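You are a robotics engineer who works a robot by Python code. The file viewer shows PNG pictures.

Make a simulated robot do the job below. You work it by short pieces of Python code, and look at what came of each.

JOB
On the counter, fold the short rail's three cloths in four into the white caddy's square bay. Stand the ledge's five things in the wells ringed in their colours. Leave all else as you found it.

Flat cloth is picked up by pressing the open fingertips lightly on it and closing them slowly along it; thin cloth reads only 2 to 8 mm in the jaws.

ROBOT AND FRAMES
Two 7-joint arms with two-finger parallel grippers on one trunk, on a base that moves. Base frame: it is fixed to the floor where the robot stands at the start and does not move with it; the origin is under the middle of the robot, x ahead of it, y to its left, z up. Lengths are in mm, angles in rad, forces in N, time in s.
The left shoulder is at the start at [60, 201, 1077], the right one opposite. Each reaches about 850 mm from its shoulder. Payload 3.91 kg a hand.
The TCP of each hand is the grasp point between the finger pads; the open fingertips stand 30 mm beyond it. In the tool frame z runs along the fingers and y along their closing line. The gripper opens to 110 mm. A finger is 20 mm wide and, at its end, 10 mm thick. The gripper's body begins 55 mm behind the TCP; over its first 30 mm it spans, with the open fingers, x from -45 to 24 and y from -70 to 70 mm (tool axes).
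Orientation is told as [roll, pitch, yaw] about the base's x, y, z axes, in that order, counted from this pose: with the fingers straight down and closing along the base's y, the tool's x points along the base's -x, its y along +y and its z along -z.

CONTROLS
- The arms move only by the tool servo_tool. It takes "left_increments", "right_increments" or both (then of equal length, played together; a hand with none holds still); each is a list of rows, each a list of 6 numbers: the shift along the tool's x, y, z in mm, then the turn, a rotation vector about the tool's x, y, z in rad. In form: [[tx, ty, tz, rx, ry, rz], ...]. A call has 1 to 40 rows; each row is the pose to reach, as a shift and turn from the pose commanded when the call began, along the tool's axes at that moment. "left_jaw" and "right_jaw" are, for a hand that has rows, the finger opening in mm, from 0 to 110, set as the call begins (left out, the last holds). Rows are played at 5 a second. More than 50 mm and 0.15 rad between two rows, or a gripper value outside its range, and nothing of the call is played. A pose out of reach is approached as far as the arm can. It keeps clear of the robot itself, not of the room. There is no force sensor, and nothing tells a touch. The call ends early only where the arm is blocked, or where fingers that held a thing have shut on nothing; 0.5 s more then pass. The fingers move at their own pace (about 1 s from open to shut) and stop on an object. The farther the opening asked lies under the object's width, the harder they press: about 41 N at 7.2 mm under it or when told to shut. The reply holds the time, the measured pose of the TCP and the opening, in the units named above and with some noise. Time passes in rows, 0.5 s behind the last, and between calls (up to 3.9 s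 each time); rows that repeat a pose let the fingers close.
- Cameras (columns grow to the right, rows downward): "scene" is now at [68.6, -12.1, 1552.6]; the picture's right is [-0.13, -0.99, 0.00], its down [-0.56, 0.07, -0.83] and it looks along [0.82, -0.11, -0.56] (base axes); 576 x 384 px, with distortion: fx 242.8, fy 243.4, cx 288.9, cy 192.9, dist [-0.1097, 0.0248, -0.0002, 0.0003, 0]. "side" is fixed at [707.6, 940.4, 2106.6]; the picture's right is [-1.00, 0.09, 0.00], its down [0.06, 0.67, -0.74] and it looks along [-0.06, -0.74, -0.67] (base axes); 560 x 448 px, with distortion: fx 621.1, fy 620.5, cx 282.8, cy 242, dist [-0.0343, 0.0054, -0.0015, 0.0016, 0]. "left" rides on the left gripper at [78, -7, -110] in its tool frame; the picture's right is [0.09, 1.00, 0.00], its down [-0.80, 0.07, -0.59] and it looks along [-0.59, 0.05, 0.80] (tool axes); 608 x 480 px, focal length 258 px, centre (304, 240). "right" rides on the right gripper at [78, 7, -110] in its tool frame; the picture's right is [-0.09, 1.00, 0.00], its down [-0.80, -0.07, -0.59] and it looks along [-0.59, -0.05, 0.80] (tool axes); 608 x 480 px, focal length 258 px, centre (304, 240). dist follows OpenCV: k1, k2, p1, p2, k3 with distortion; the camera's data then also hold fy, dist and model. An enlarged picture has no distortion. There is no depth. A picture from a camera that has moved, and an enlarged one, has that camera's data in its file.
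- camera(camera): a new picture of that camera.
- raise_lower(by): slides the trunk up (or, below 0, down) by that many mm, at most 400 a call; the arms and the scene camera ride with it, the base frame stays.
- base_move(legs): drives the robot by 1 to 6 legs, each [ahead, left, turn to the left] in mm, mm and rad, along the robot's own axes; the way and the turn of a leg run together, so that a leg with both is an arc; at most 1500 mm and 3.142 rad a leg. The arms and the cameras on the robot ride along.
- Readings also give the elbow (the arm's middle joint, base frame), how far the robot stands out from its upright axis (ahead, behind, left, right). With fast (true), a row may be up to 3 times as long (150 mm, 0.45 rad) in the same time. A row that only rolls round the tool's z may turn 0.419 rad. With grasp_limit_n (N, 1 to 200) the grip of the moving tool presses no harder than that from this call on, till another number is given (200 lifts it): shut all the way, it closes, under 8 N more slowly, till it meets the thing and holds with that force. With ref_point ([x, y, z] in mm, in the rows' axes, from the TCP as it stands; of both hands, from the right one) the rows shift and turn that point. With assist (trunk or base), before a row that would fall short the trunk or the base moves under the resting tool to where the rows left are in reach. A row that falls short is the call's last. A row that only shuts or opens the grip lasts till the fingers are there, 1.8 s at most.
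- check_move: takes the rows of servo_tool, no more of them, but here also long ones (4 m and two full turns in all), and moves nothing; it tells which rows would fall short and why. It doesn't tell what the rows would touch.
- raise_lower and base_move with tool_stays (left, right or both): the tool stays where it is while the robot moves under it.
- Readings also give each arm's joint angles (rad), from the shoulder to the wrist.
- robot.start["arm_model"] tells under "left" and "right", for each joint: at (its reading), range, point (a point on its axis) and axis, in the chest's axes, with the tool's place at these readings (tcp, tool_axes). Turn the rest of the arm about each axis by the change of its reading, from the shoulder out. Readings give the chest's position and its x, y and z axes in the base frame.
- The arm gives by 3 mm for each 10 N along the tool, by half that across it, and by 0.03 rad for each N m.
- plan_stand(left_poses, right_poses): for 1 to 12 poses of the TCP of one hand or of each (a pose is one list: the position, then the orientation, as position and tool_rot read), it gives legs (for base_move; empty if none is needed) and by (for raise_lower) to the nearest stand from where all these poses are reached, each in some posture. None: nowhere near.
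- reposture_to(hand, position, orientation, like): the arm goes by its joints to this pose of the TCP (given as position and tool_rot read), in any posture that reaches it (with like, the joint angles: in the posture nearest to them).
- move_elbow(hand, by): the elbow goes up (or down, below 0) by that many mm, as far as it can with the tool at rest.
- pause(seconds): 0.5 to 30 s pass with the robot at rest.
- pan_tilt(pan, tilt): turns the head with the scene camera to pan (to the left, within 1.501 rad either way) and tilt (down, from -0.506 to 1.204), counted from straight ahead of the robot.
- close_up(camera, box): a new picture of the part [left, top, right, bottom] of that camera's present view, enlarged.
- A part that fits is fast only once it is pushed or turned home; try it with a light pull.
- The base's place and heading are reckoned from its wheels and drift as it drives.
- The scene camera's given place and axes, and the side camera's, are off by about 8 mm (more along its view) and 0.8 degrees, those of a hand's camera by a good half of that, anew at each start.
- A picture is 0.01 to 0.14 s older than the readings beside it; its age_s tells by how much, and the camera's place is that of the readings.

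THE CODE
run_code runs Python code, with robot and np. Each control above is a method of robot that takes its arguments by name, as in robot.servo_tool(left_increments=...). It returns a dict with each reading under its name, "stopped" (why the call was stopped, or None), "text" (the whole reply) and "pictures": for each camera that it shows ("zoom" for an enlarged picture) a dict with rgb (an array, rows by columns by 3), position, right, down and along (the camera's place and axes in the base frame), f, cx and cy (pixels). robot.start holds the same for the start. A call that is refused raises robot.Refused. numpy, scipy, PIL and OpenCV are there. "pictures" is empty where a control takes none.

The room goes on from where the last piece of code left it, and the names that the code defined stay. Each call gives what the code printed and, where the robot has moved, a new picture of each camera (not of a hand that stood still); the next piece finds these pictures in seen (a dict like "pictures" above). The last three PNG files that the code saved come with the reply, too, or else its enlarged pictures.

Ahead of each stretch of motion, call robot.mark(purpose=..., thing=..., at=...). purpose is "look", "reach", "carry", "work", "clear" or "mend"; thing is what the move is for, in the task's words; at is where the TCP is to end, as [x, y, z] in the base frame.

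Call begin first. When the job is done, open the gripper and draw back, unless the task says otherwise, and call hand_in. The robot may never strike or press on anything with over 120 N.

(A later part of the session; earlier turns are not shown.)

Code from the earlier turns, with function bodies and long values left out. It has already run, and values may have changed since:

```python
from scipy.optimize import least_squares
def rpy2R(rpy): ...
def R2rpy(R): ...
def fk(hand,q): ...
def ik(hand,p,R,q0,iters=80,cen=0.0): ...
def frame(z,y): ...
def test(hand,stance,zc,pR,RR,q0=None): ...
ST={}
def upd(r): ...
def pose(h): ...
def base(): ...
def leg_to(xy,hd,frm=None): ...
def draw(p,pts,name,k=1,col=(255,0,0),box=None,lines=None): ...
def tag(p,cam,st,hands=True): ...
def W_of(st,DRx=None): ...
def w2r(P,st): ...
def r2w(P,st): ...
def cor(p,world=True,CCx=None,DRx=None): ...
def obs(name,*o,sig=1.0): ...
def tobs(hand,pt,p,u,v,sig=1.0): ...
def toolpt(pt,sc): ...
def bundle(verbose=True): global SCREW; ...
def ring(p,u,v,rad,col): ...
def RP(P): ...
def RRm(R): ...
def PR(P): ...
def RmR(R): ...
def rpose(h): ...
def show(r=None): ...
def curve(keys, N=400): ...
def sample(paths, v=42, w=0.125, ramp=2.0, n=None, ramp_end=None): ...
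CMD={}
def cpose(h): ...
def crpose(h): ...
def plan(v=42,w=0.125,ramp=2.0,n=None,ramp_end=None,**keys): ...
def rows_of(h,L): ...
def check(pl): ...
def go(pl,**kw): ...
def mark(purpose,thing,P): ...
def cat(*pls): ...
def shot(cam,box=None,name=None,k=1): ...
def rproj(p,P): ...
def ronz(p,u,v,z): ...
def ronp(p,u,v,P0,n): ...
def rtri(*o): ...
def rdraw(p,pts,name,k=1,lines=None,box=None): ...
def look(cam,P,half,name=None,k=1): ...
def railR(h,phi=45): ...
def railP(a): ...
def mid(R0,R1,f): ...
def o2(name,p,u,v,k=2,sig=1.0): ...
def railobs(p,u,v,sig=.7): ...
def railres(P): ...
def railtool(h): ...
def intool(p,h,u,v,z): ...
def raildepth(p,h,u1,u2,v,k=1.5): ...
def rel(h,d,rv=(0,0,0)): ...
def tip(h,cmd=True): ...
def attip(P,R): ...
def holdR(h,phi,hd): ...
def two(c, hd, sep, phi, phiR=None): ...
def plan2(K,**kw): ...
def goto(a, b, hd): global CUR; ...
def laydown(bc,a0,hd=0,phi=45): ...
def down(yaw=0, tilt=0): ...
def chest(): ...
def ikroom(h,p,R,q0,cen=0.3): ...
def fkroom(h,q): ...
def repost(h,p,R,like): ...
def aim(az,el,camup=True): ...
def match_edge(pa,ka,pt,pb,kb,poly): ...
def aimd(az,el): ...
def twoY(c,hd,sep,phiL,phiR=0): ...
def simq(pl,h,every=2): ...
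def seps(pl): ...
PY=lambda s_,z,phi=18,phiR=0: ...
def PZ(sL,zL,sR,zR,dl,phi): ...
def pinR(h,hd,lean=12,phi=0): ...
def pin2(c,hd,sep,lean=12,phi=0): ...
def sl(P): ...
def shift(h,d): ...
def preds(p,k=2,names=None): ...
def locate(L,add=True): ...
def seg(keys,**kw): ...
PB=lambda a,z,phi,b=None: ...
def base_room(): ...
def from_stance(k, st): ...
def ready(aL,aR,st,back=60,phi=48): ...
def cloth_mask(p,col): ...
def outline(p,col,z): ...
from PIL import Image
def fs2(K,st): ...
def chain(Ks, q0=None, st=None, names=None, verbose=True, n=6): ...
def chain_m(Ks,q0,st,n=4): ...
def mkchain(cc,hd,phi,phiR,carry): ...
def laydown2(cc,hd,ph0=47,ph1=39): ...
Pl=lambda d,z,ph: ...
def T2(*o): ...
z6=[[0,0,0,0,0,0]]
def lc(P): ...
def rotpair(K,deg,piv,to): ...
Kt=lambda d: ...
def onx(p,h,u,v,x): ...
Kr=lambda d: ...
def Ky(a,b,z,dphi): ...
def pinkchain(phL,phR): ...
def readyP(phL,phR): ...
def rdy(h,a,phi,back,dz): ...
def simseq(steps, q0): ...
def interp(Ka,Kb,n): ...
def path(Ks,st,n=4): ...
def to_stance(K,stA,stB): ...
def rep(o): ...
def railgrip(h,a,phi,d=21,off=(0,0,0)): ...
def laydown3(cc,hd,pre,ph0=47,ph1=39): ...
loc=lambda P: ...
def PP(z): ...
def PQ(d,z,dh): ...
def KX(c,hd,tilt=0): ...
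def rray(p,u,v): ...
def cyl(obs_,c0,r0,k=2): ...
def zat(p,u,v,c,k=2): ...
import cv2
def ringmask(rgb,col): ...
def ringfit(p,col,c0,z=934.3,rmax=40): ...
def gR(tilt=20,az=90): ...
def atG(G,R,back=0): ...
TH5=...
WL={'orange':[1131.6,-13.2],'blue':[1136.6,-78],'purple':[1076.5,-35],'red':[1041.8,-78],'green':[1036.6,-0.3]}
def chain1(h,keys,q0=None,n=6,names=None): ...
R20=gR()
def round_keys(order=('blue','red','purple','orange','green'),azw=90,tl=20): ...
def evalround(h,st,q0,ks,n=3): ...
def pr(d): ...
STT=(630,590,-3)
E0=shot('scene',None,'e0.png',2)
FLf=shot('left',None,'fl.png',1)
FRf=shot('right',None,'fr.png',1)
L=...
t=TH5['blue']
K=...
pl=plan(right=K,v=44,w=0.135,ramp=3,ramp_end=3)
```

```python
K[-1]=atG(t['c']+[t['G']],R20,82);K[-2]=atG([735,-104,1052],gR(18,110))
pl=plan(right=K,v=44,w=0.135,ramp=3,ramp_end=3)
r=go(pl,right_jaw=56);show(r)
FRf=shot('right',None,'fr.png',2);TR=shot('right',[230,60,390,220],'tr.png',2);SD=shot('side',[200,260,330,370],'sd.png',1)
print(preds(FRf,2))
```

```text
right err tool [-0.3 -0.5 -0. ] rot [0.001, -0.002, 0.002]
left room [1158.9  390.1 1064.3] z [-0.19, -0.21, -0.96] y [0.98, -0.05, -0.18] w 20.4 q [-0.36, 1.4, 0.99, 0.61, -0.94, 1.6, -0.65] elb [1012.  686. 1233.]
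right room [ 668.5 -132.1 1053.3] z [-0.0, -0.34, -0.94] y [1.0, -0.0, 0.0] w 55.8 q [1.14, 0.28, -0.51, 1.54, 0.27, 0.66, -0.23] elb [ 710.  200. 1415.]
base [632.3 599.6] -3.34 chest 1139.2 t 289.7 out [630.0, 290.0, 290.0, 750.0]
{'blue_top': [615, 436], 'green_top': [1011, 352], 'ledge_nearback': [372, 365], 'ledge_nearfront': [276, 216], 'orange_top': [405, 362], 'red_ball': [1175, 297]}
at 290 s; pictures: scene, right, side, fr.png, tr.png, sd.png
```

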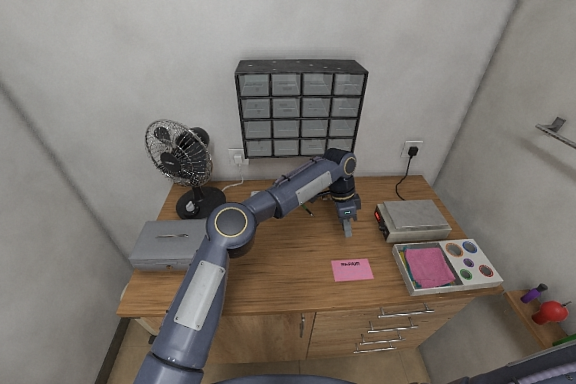

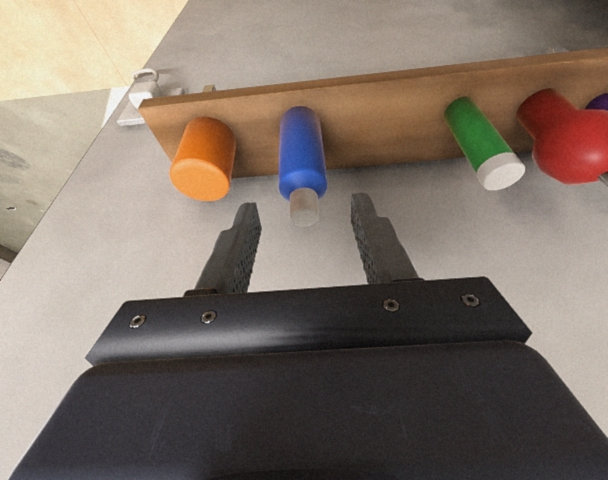

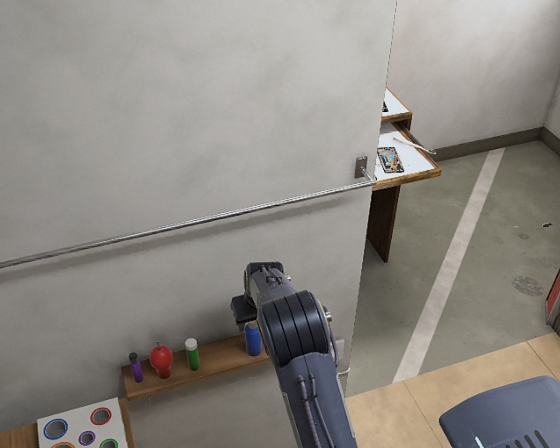

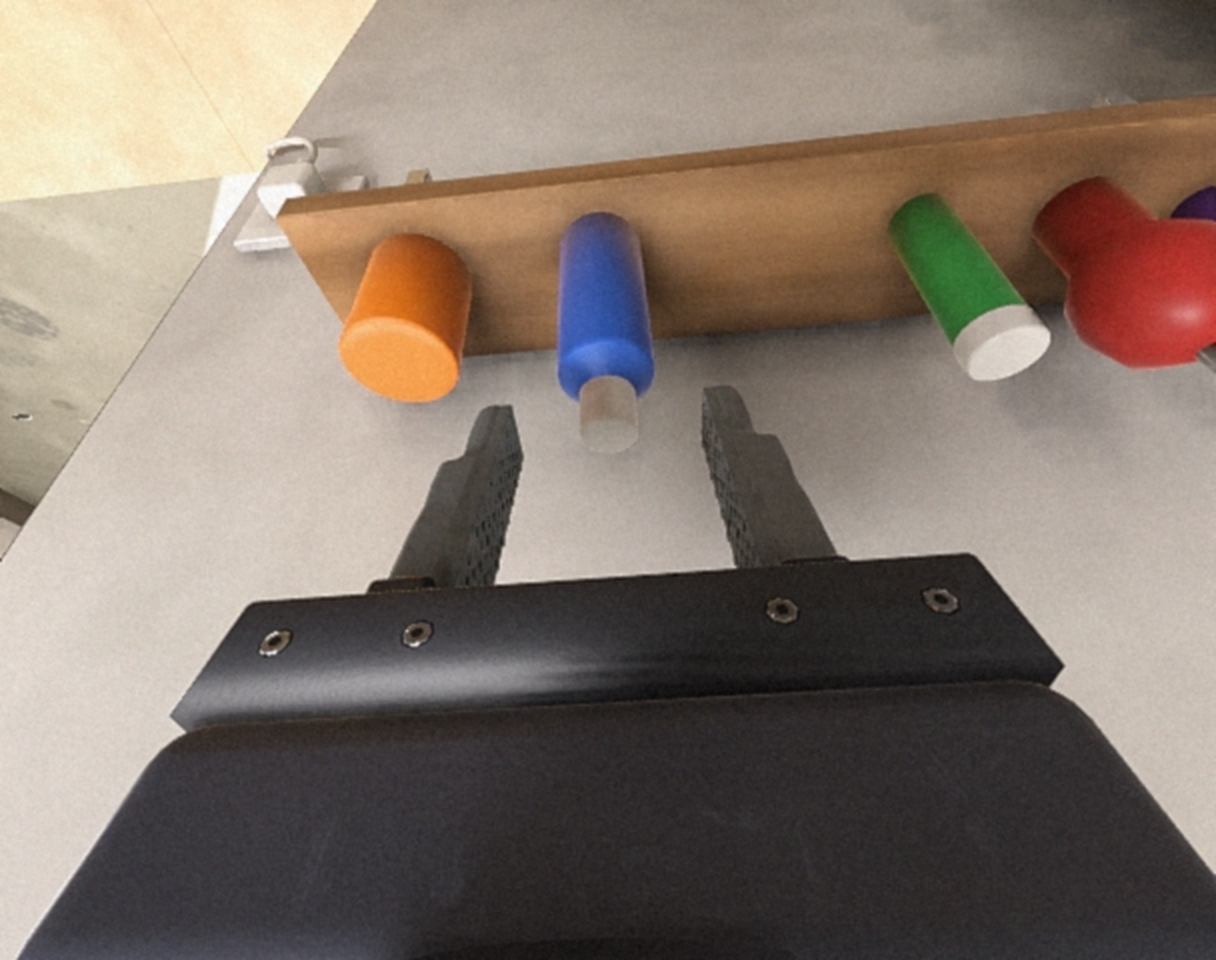

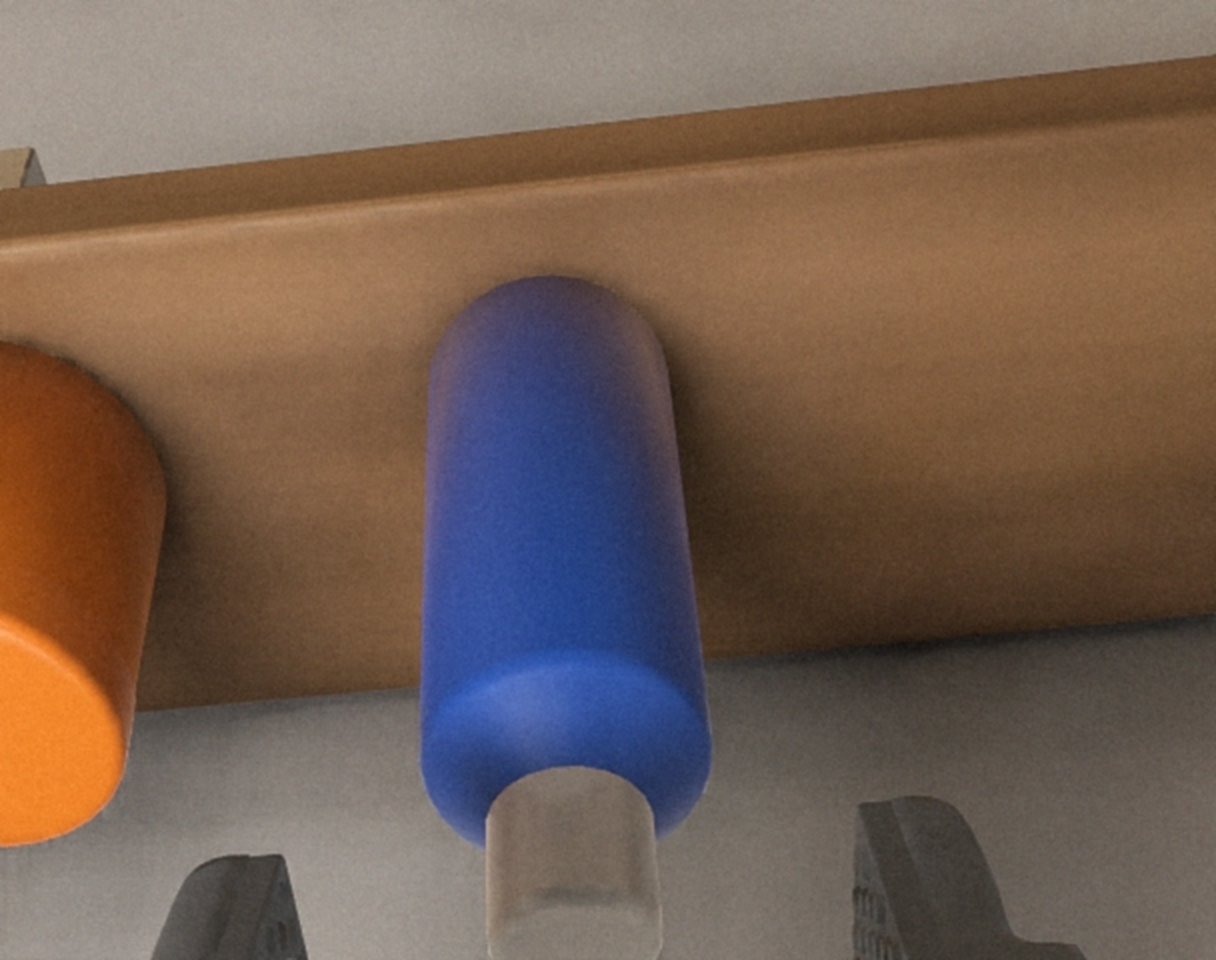

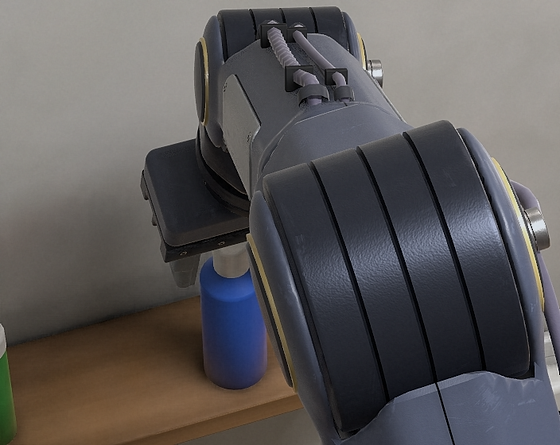

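```python
from scipy.ndimage import map_coordinates,gaussian_filter
def camR(p):
    A,d1=rray(p,100,100);B,d2=rray(p,500,400)
    t=np.linalg.lstsq(np.c_[d1,-d2],B-A,rcond=None)[0];return A+t[0]*d1
def snap(p,uv,nrm,rad,img=None):
    img=gaussian_filter(p['rgb'].astype(float),(0.8,0.8,0)) if img is None else img
    out=[];w=[];s=np.arange(-rad,rad+.01,0.25)
    for q,n in zip(uv,nrm):
        tq=np.array([-n[1],n[0]]);V=0
        for o in(-1.5,0,1.5):
            xy=q+o*tq+s[:,None]*n
            V=V+np.stack([map_coordinates(img[...,k],[xy[:,1],xy[:,0]],order=1,mode='nearest') for k in range(3)],1)
        V=np.log(V/3+12);V=np.c_[V.mean(1)*0.6,V[:,0]-V[:,1],V[:,1]-V[:,2]]
        g=np.linalg.norm(V[6:]-V[:-6],axis=1);i=int(np.argmax(g));out.append(q+s[i+3]*n);w.append(g[i])
    return np.array(out),np.array(w)
def sil(p,c,r,z0,h):
    C=camR(p);v=C[:2]-c;D=np.linalg.norm(v);a0=np.arctan2(v[1],v[0]);da=np.arccos(r/D)
    P=[];N=[]
    for th in np.linspace(a0-da,a0+da,25): e=np.array([np.cos(th),np.sin(th),0]);P.append(np.r_[c,z0]+r*e);N.append(e)
    for th in(a0-da,a0+da):
        e=np.array([np.cos(th),np.sin(th),0])
        for z in np.linspace(z0+3,z0+h,10): P.append(np.r_[c,z]+r*e);N.append(e)
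    return np.array(P),np.array(N)
def imgn(p,P,N):
    uv=np.array([rproj(p,X) for X in P]);n=np.array([rproj(p,X+e) for X,e in zip(P,N)])-uv;sc=np.linalg.norm(n,axis=1);return uv,n/sc[:,None],sc
def fitcyl(p,c,r,z0,h=25,free_r=True,rad=(2.5,1.2,0.8),draw=None):
    c=np.array(c,float);H,W=p['rgb'].shape[:2]
    for rd in rad:
        P,N=sil(p,c,r,z0,h);uv,n,sc=imgn(p,P,N);ok=(uv[:,0]>4)&(uv[:,0]<W-4)&(uv[:,1]>4)&(uv[:,1]<H-4)
        pts,w=snap(p,uv[ok],n[ok],max(2,rd*np.median(sc)))
        A=np.array([ronz(p,u,v,z0)[:2] for u,v in pts]);B=np.array([ronz(p,u,v,z0+h+10)[:2] for u,v in pts])
        def res(x):
            d=B-A;t=np.clip(((x[:2]-A)*d).sum(1)/(d*d).sum(1),0,1);return np.linalg.norm(A+t[:,None]*d-x[:2],axis=1)-(x[2] if free_r else r)
        o=least_squares(res,[c[0],c[1],r],loss='cauchy',f_scale=0.15);c=o.x[:2];r=o.x[2] if free_r else r
    if draw is not None: draw.append(np.array([rproj(p,X) for X in sil(p,c,r,z0,h)[0]]))
    return c.round(2),round(r,2),round(float(np.median(abs(o.fun))),2)
def fitring(p,c,r,z=934.3,arc=(0,360),free_r=True,rad=(2.0,1.0,0.7),draw=None):
    c=np.array(c,float);H,W=p['rgb'].shape[:2];th=np.radians(np.linspace(arc[0],arc[1],60));N=np.c_[np.cos(th),np.sin(th),0*th]
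    for rd in rad:
        P=np.r_[c,z]+r*N;uv,n,sc=imgn(p,P,N);ok=(uv[:,0]>4)&(uv[:,0]<W-4)&(uv[:,1]>4)&(uv[:,1]<H-4)
        pts,w=snap(p,uv[ok],n[ok],max(2,rd*np.median(sc)));A=np.array([ronz(p,u,v,z)[:2] for u,v in pts])
        o=least_squares(lambda x:np.linalg.norm(A-x[:2],axis=1)-(x[2] if free_r else r),[c[0],c[1],r],loss='cauchy',f_scale=0.15);c=o.x[:2];r=o.x[2] if free_r else r
    if draw is not None: draw.append(np.array([rproj(p,X) for X in np.r_[c,z]+r*N]))
    return c.round(2),round(r,2),round(float(np.median(abs(o.fun))),2)
def overlay(p,draw,name,k=2):
    im=np.array(Image.fromarray(p['rgb']).resize((p['rgb'].shape[1]*k,p['rgb'].shape[0]*k),Image.LANCZOS))
    for D,col in zip(draw,[(255,255,0),(0,255,255),(255,0,255),(255,255,255)]*3):
        for u,v in D: cv2.circle(im,(int(round((u+.5)*k-.5)),int(round((v+.5)*k-.5))),1,col,-1)
    Image.fromarray(im).save(name)
ZL=897.5
dr=[];print('blue',fitcyl(TR,[667,-161],19,ZL,h=60,rad=(4,2,1,0.7),draw=dr));overlay(TR,dr,'tr.png')
TO_=shot('right',[150,90,260,210]);dr=[];print('orange',fitcyl(TO_,[578,-167],24,ZL,h=40,rad=(4,2,1,0.7),draw=dr));overlay(TO_,dr,'to.png')
TG=shot('right',[430,70,608,200]);dr=[];print('green',fitcyl(TG,[815,-162],13.2,ZL,h=60,rad=(4,2,1,.7),draw=dr),'red',fitcyl(TG,[886.5,-165],16,ZL,h=20,rad=(4,2,1,.7),draw=dr));overlay(TG,dr,'tg.png')
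print('tops',ronz(FRf,609/2,432/2,1013),ronz(FRf,1007/2,352/2,987),ronz(FRf,398/2,362/2,958.6))
```

```text
blue (array([ 667.3, -165.7]), np.float64(19.47), 0.05)
orange (array([ 577.8, -170.5]), np.float64(24.33), 0.03)
green (array([ 816.5, -166.9]), np.float64(13.2), 0.06) red (array([ 888.5, -170.4]), np.float64(16.15), 0.08)
tops [ 667.7 -160.7 1013. ] [ 816.4 -165.8  987. ] [ 578.  -168.2  958.6]
at 290 s; pictures: tr.png, to.png, tg.png
```

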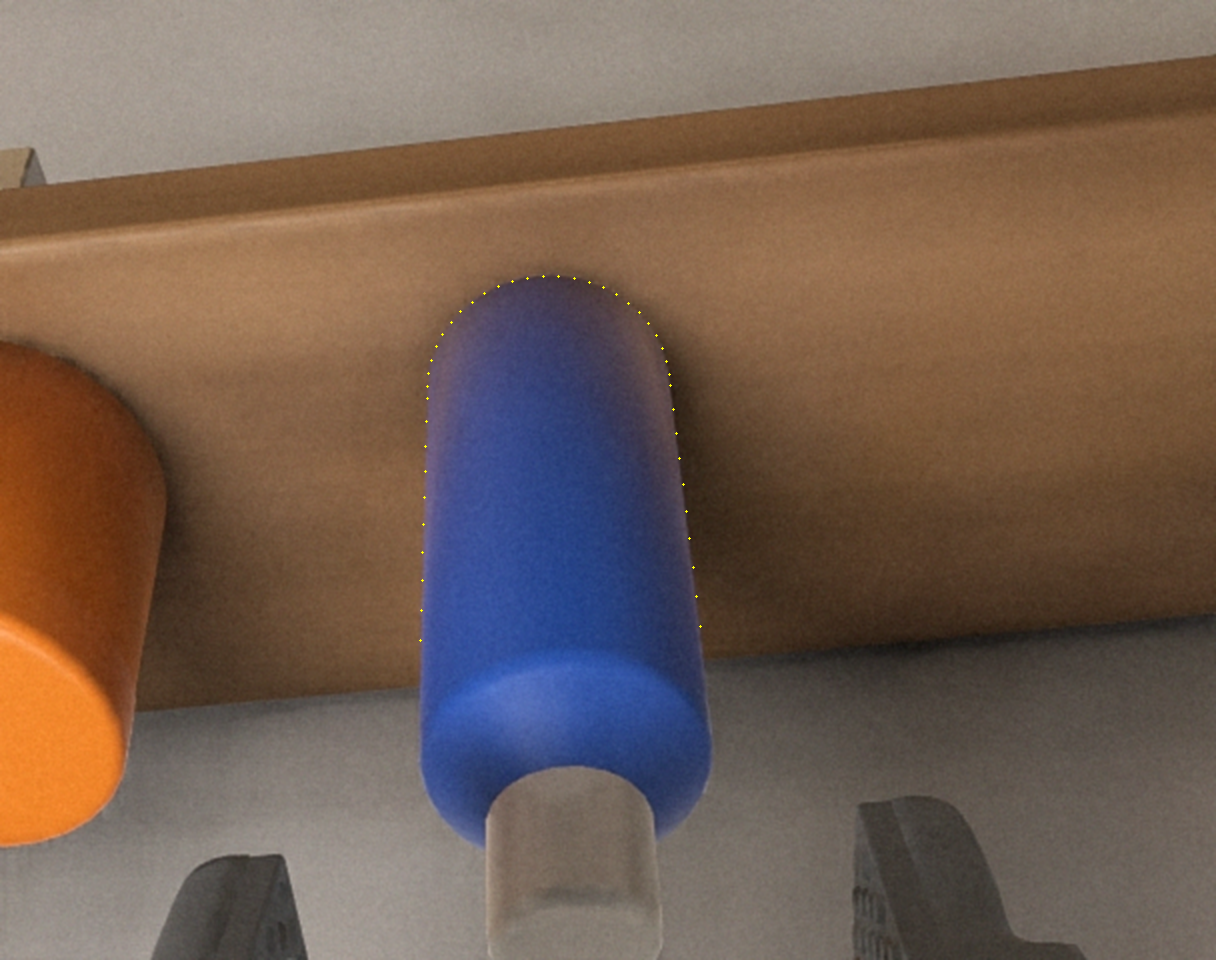

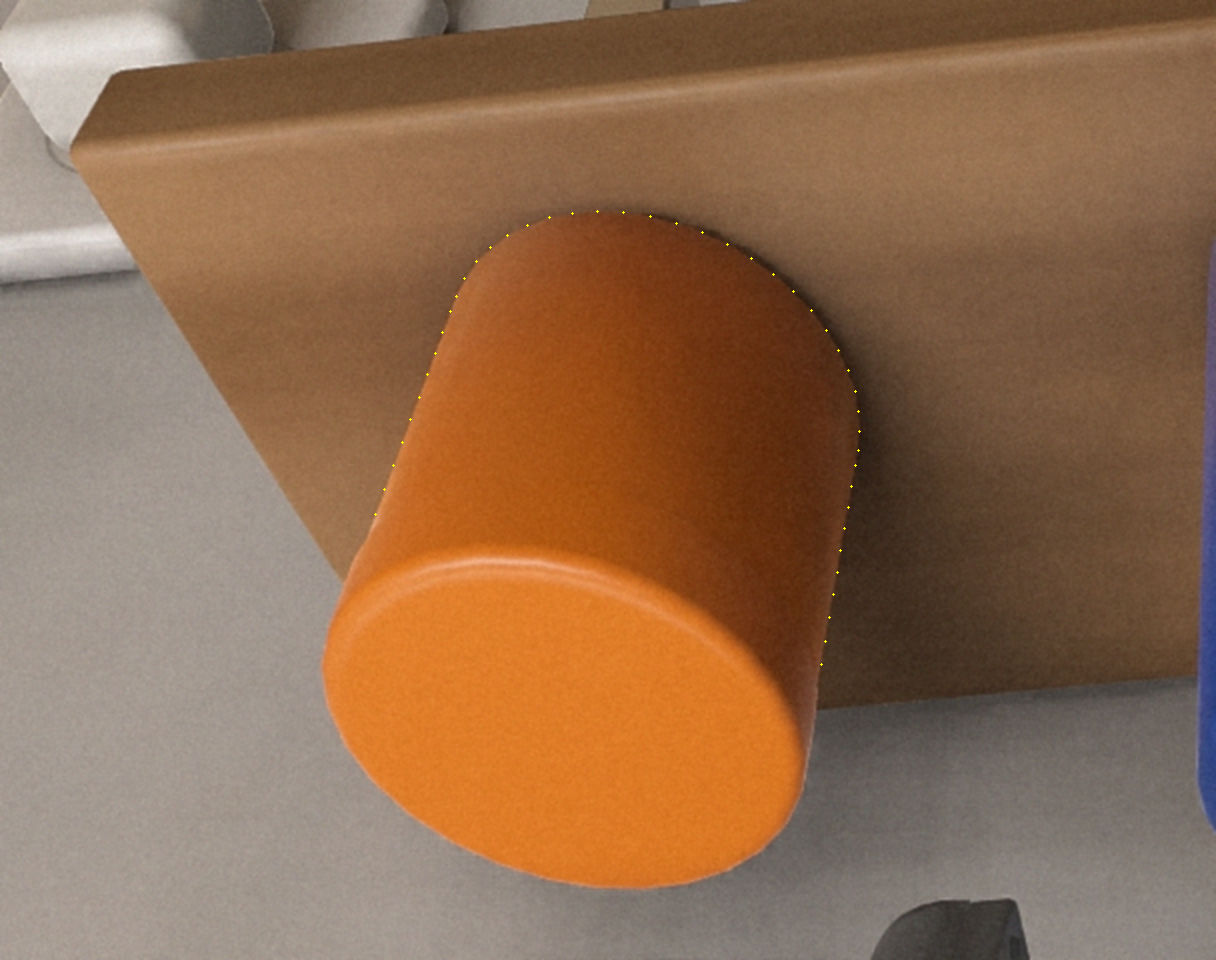

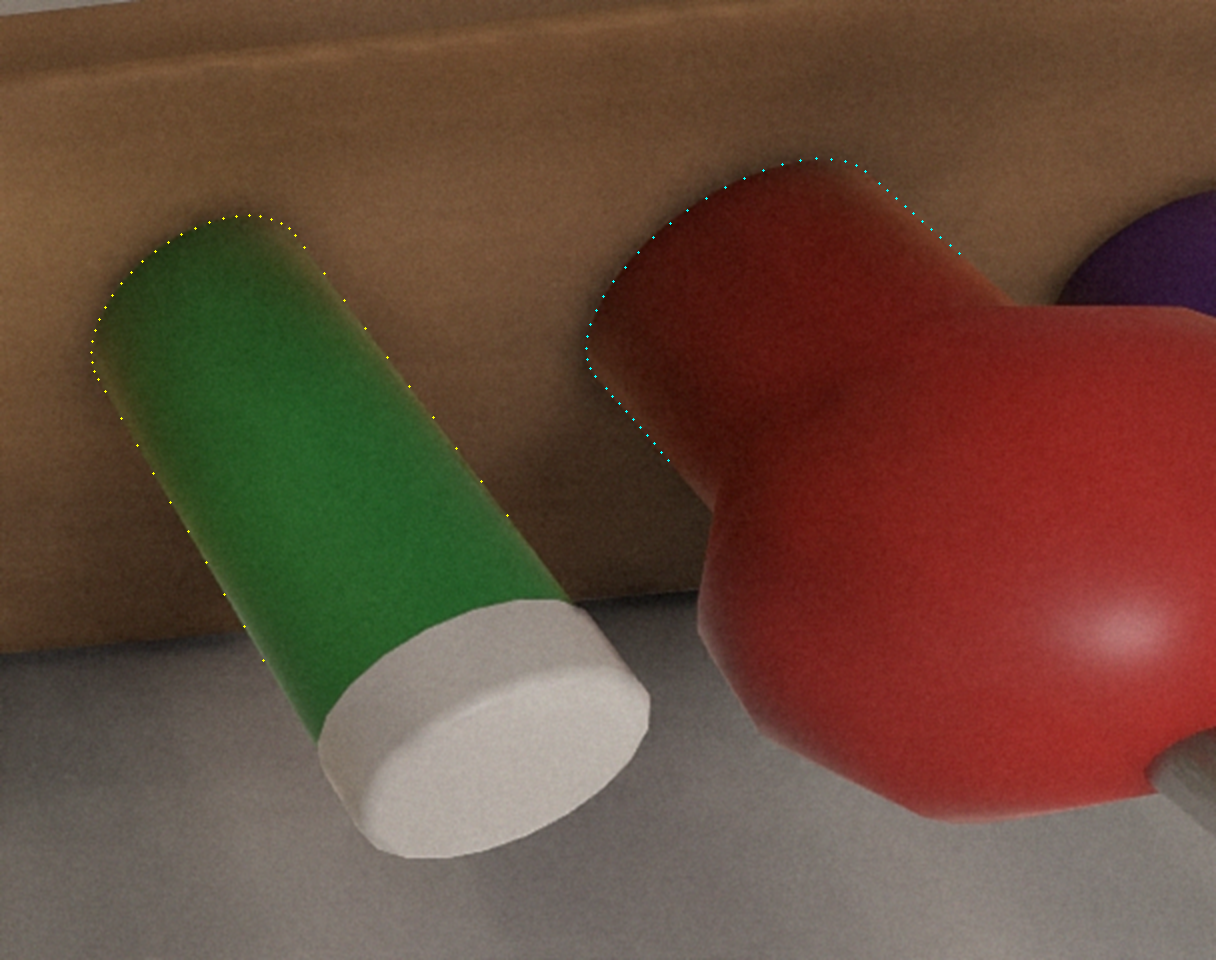

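```python
TR0,TO0,TG0=TR,TO_,TG
TH5['blue']['c']=[667.3,-164.3];t=TH5['blue']
pl=plan(right=[atG(t['c']+[t['G']],R20,45),atG(t['c']+[t['G']],R20)],v=24,ramp=2,ramp_end=3)
r=go(pl);show(r)
FRf=shot('right',None)
def zoomat(P,half,name=None,k=2):
    u,v=rproj(shot('right',None),np.array(P,float));b=[max(0,u-half),max(0,v-half*0.79),min(608,u+half),min(480,v+half*0.79)]
    return shot('right',[int(x) for x in b],name,k) if name else shot('right',[int(x) for x in b])
TR=zoomat([667.3,-160,915],65);TO_=zoomat([578,-165,915],75);TG=zoomat([830,-165,912],85)
for z in(896,898,900,902):
    print(z)
    for nm,p0,p1,c,r_,h in(('blue',TR0,TR,[667.3,-165.7],19.4,30),('orange',TO0,TO_,[577.8,-170.5],24.3,35),('green',TG0,TG,[816.5,-166.9],13.2,40)):
        a=fitcyl(p0,c,r_,z,h=h);b=fitcyl(p1,c,r_,z,h=h);print('  ',nm,a,b,(b[0]-a[0]).round(2))
dr=[];fitcyl(TR,[667.3,-165],19.4,900,h=30,draw=dr);overlay(TR,dr,'tr.png')
```

```text
right err tool [ 0.  -0.7  0.1] rot [0.0, -0.002, 0.0]
left room [1158.9  390.1 1064.4] z [-0.19, -0.21, -0.96] y [0.98, -0.05, -0.18] w 20.4 q [-0.36, 1.4, 0.99, 0.61, -0.94, 1.6, -0.65] elb [1012.  686. 1233.]
right room [ 666.6 -159.2  976. ] z [-0.0, -0.34, -0.94] y [1.0, -0.0, 0.0] w 55.8 q [1.25, 0.49, -0.42, 1.47, 0.41, 0.54, -0.33] elb [ 717.  149. 1369.]
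base [632.3 599.6] -3.34 chest 1139.2 t 291.3 out [630.0, 290.0, 290.0, 780.0]
896
   blue (array([ 667.2, -166.6]), np.float64(19.59), 0.05) (array([ 666.9, -166.7]), np.float64(19.6), 0.03) [-0.3 -0.1]
   orange (array([ 577.1, -171.5]), np.float64(24.5), 0.04) (array([ 576. , -171.9]), np.float64(24.66), 0.05) [-1.1 -0.4]
   green (array([ 817.4, -167.9]), np.float64(13.27), 0.06) (array([ 818.1, -167.9]), np.float64(13.34), 0.06) [ 0.7 -0.1]
898
   blue (array([ 667.3, -165.3]), np.float64(19.42), 0.06) (array([ 667. , -165.1]), np.float64(19.35), 0.02) [-0.3  0.2]
   orange (array([ 578. , -170.2]), np.float64(24.29), 0.03) (array([ 577.3, -170.2]), np.float64(24.31), 0.06) [-0.7 -0. ]
   green (array([ 816.2, -166.6]), np.float64(13.17), 0.06) (array([ 816.3, -166.4]), np.float64(13.17), 0.07) [0.1 0.2]
900
   blue (array([ 667.4, -164.1]), np.float64(19.26), 0.05) (array([ 667. , -163.6]), np.float64(19.09), 0.03) [-0.3  0.5]
   orange (array([ 578.9, -168.9]), np.float64(24.07), 0.03) (array([ 578.5, -168.6]), np.float64(24.01), 0.05) [-0.3  0.2]
   green (array([ 815. , -165.3]), np.float64(13.05), 0.06) (array([ 814.4, -164.8]), np.float64(12.99), 0.06) [-0.6  0.5]
902
   blue (array([ 667.4, -162.8]), np.float64(19.07), 0.05) (array([ 667.1, -162. ]), np.float64(18.84), 0.03) [-0.3  0.8]
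   orange (array([ 579.7, -167.6]), np.float64(23.87), 0.05) (array([ 579.8, -167. ]), np.float64(23.69), 0.04) [0.1 0.6]
   green (array([ 813.7, -164. ]), np.float64(12.93), 0.06) (array([ 812.5, -163.2]), np.float64(12.81), 0.06) [-1.2  0.8]
at 291 s; pictures: scene, right, side, tr.png
```

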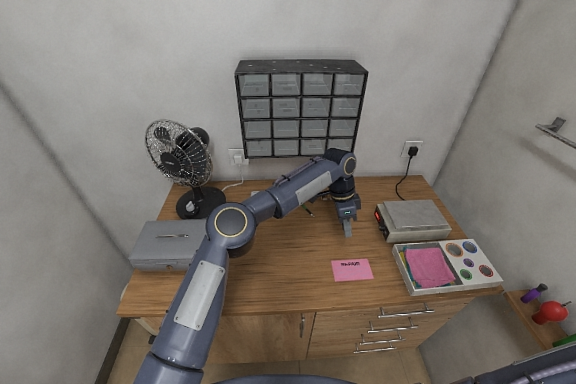

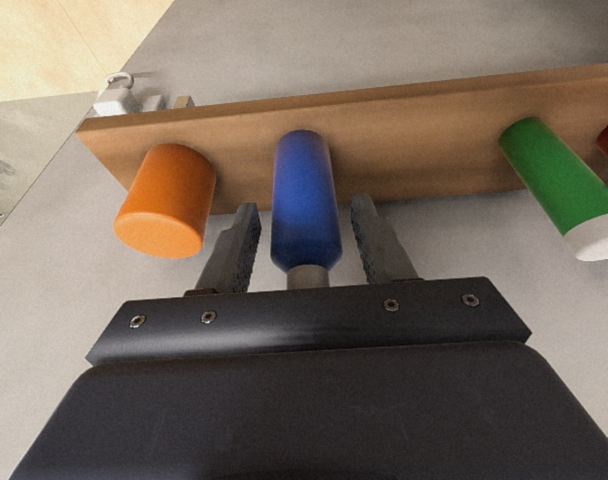

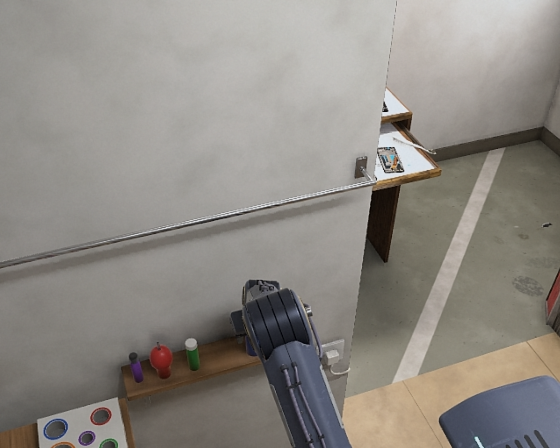

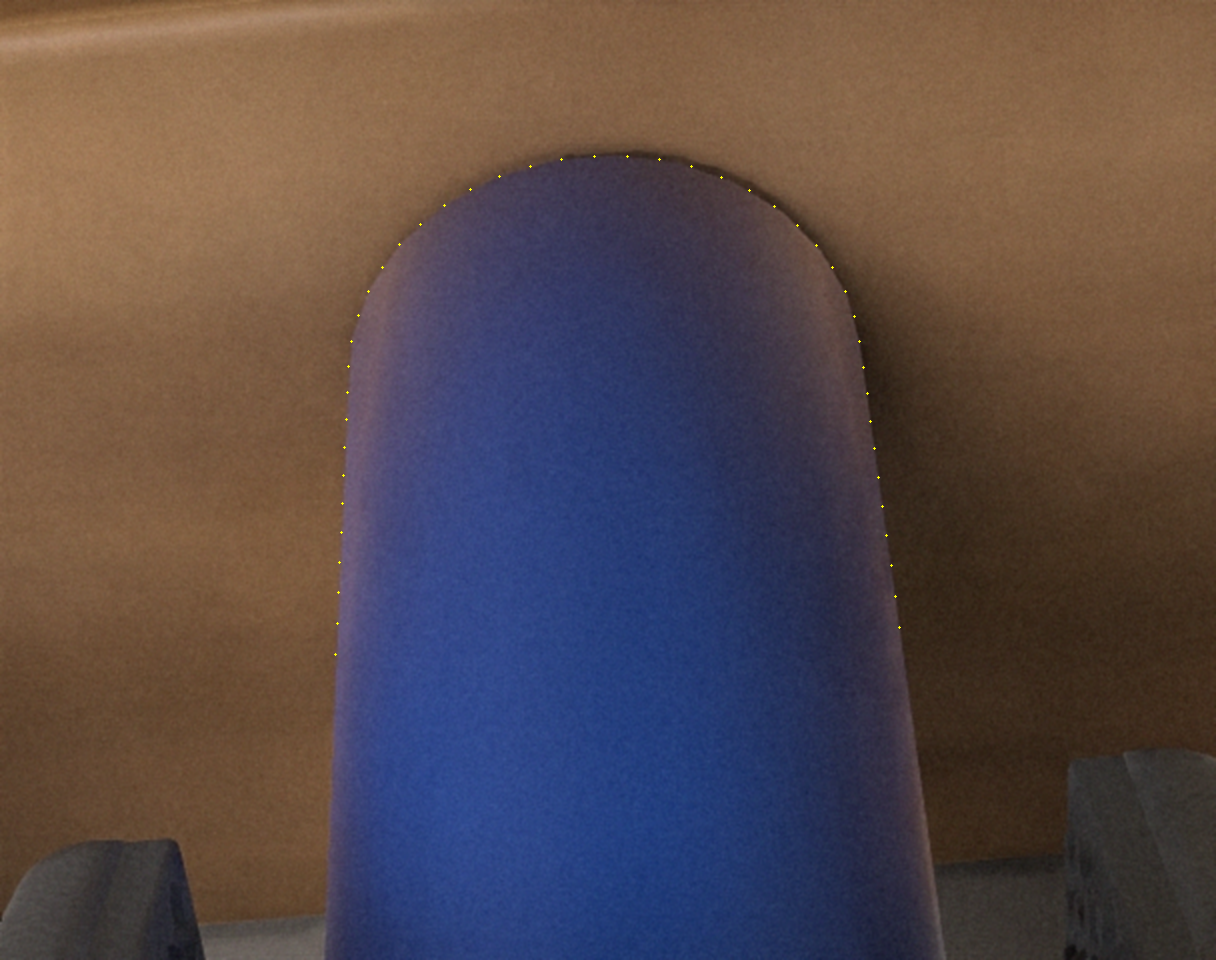

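```python
ZL=899.0
r=upd(robot.servo_tool(right_increments=z6,right_jaw=0,grasp_limit_n=12));show(r)
TR=zoomat([667,-160,915],65);dr=[];fc=fitcyl(TR,[667,-164.3],19.2,ZL,h=30,draw=dr);print(fc);overlay(TR,dr,'tr.png')
def inhand(c):
    P,R=rpose('right');return R.T@(np.r_[c,ZL]-P),R.T@np.array([0,0,1.])
HB,HU=inhand(fc[0]);print(HB,HU)
```

```text
left room [1158.9  390.  1064.3] z [-0.19, -0.21, -0.96] y [0.98, -0.05, -0.18] w 20.4 q [-0.36, 1.4, 0.99, 0.61, -0.94, 1.6, -0.65] elb [1012.  686. 1233.]
right room [ 667.  -159.5  976.1] z [-0.0, -0.34, -0.94] y [1.0, -0.0, 0.0] w 36.9 q [1.25, 0.49, -0.42, 1.46, 0.4, 0.55, -0.32] elb [ 717.  149. 1368.]
base [632.3 599.5] -3.34 chest 1139.2 t 293.0 out [630.0, 290.0, 290.0, 780.0]
(array([ 667. , -164.4]), np.float64(18.93), 0.03)
[21.5  0.1 74.2] [-0.3  0.  -0.9]
at 293 s; pictures: scene, right, side, tr.png
```

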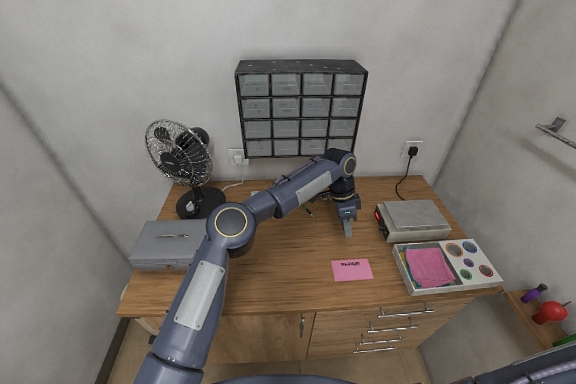

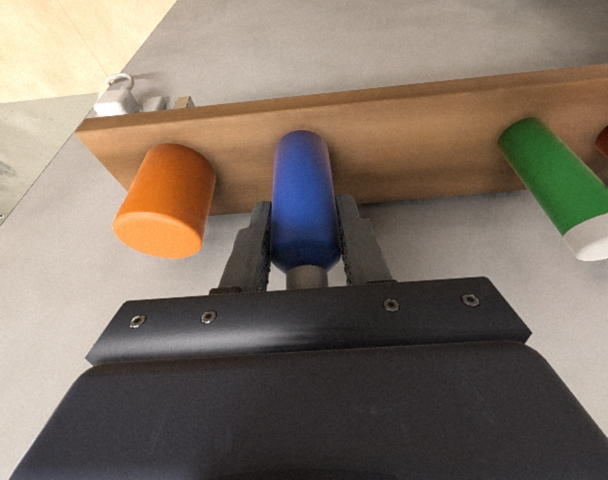

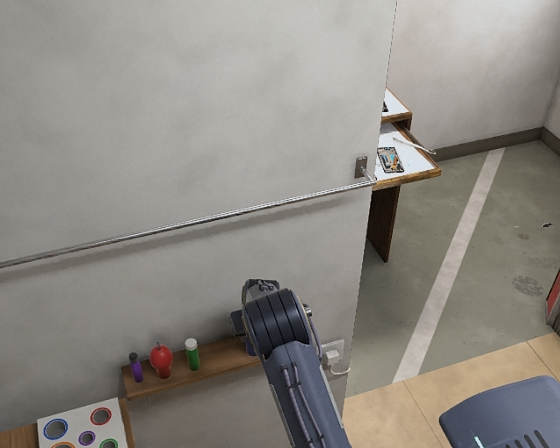

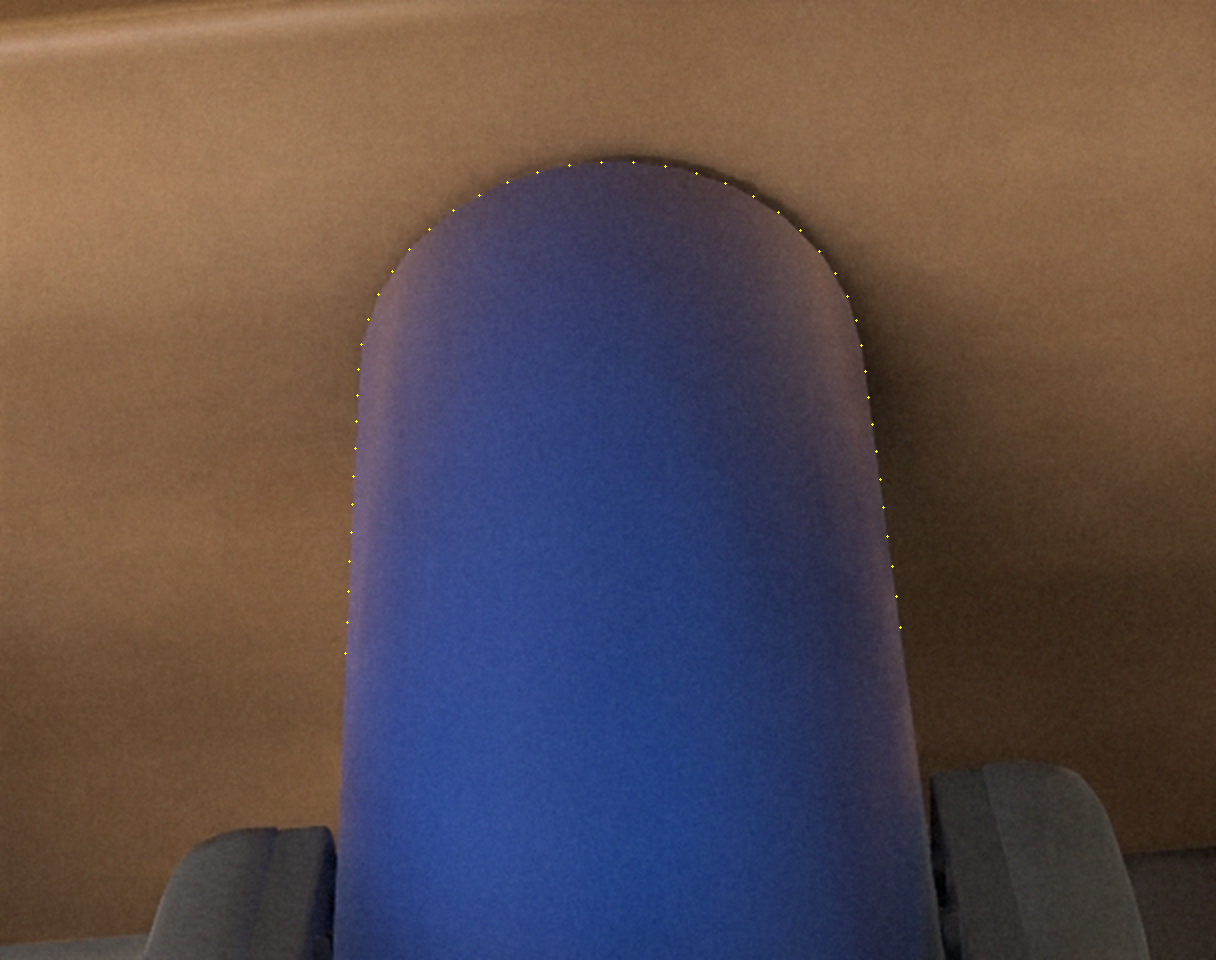

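```python
print(TR['f'],TR['cx'],TR['cy'])
for box in([237,100,367,203],[240,105,360,200],[230,95,380,214]):
    p=shot('right',box);print(box,p['f'],fitcyl(p,[667,-164.3],19.2,ZL,h=30))
p=zoomat([578,-165,915],75);print(fitcyl(p,[578,-169.4],24.15,ZL,h=35))
```

```text
1209.1 318.0 595.4
[237, 100, 367, 203] 1204.8 (array([ 667. , -164.4]), np.float64(18.92), 0.03)
[240, 105, 360, 200] 1306.2 (array([ 667. , -164.4]), np.float64(18.92), 0.02)
[230, 95, 380, 214] 1042.8 (array([ 667. , -164.4]), np.float64(18.94), 0.03)
(array([ 578. , -169.4]), np.float64(24.14), 0.06)
at 293 s; pictures: 542_zoom.png, 543_zoom.png, 545_zoom.png
```

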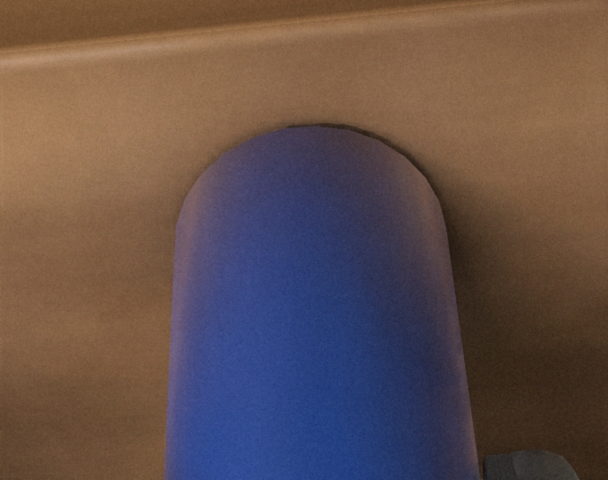

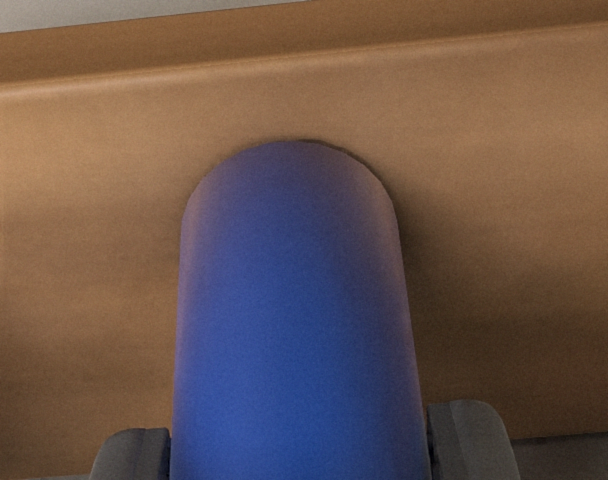

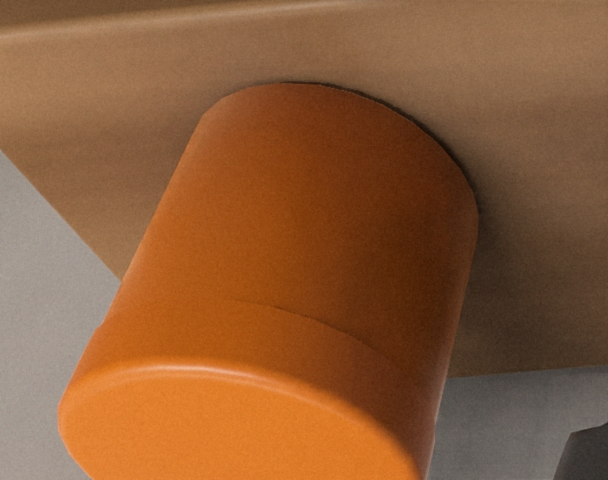

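```python
def atB(B,R=None):
    R=R20 if R is None else R;return np.array(B,float)-R@HB,R
def bottom(cmd=False):
    P,R=(crpose if cmd else rpose)('right');return P+R@HB
w=WL['blue'];b0_=bottom(True);print(b0_)
K=[atB(b0_+[3,12,26]),atB([760,-98,953]),atB([950,-74,960]),atB([w[0]-25,w[1],957]),atB([w[0],w[1],938.5])]
pl=plan(right=K,v=40,ramp=3.5,ramp_end=6);print(len(pl['right']));simq(pl,'right',4);c_=check(pl)
mark('carry','blue bottle',atB([w[0],w[1],905])[0])
r=go(pl);show(r);print(bottom())
TR=zoomat([w[0],w[1]+5,940],62,'tr.png');TS=look('scene',[w[0],w[1],950],45,'ts.png',2)
```

```text
[ 667.4 -164.3  899. ]
18
right ([1.2, 0.5, -0.4, 1.5, 0.4, 0.5, -0.3], [718.0, 149.0, 1371.0], 0)
right ([0.8, 0.3, -0.6, 1.7, 0.1, 0.5, 0.1], [742.0, 209.0, 1417.0], 0)
right ([0.4, 0.4, -0.7, 1.5, -0.1, 0.6, 0.6], [806.0, 228.0, 1407.0], 0)
right ([0.3, 0.7, -0.7, 1.1, -0.0, 0.9, 0.8], [889.0, 228.0, 1351.0], 0)
right ([0.4, 0.9, -0.7, 0.8, 0.0, 1.1, 0.8], [929.0, 218.0, 1291.0], 0)
right ([0.4, 1.0, -0.7, 0.7, 0.0, 1.1, 0.9], [931.0, 218.0, 1288.0], 0)
18 rows: every row is in reach
right err tool [-0.3  0.   0.3] rot [0.0, 0.003, 0.0]
left room [1159.   390.  1064.4] z [-0.19, -0.21, -0.96] y [0.98, -0.05, -0.18] w 20.4 q [-0.36, 1.4, 0.99, 0.61, -0.94, 1.6, -0.64] elb [1011.  686. 1233.]
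right room [1136.5  -73.3 1015.4] z [-0.0, -0.34, -0.94] y [1.0, -0.0, 0.0] w 36.9 q [0.37, 0.95, -0.66, 0.75, 0.0, 1.06, 0.85] elb [ 929.  220. 1291.]
base [632.3 599.6] -3.34 chest 1139.2 t 297.1 out [630.0, 290.0, 290.0, 660.0]
[1136.6  -78.2  938.3]
at 297 s; pictures: scene, right, side, tr.png, ts.png
```

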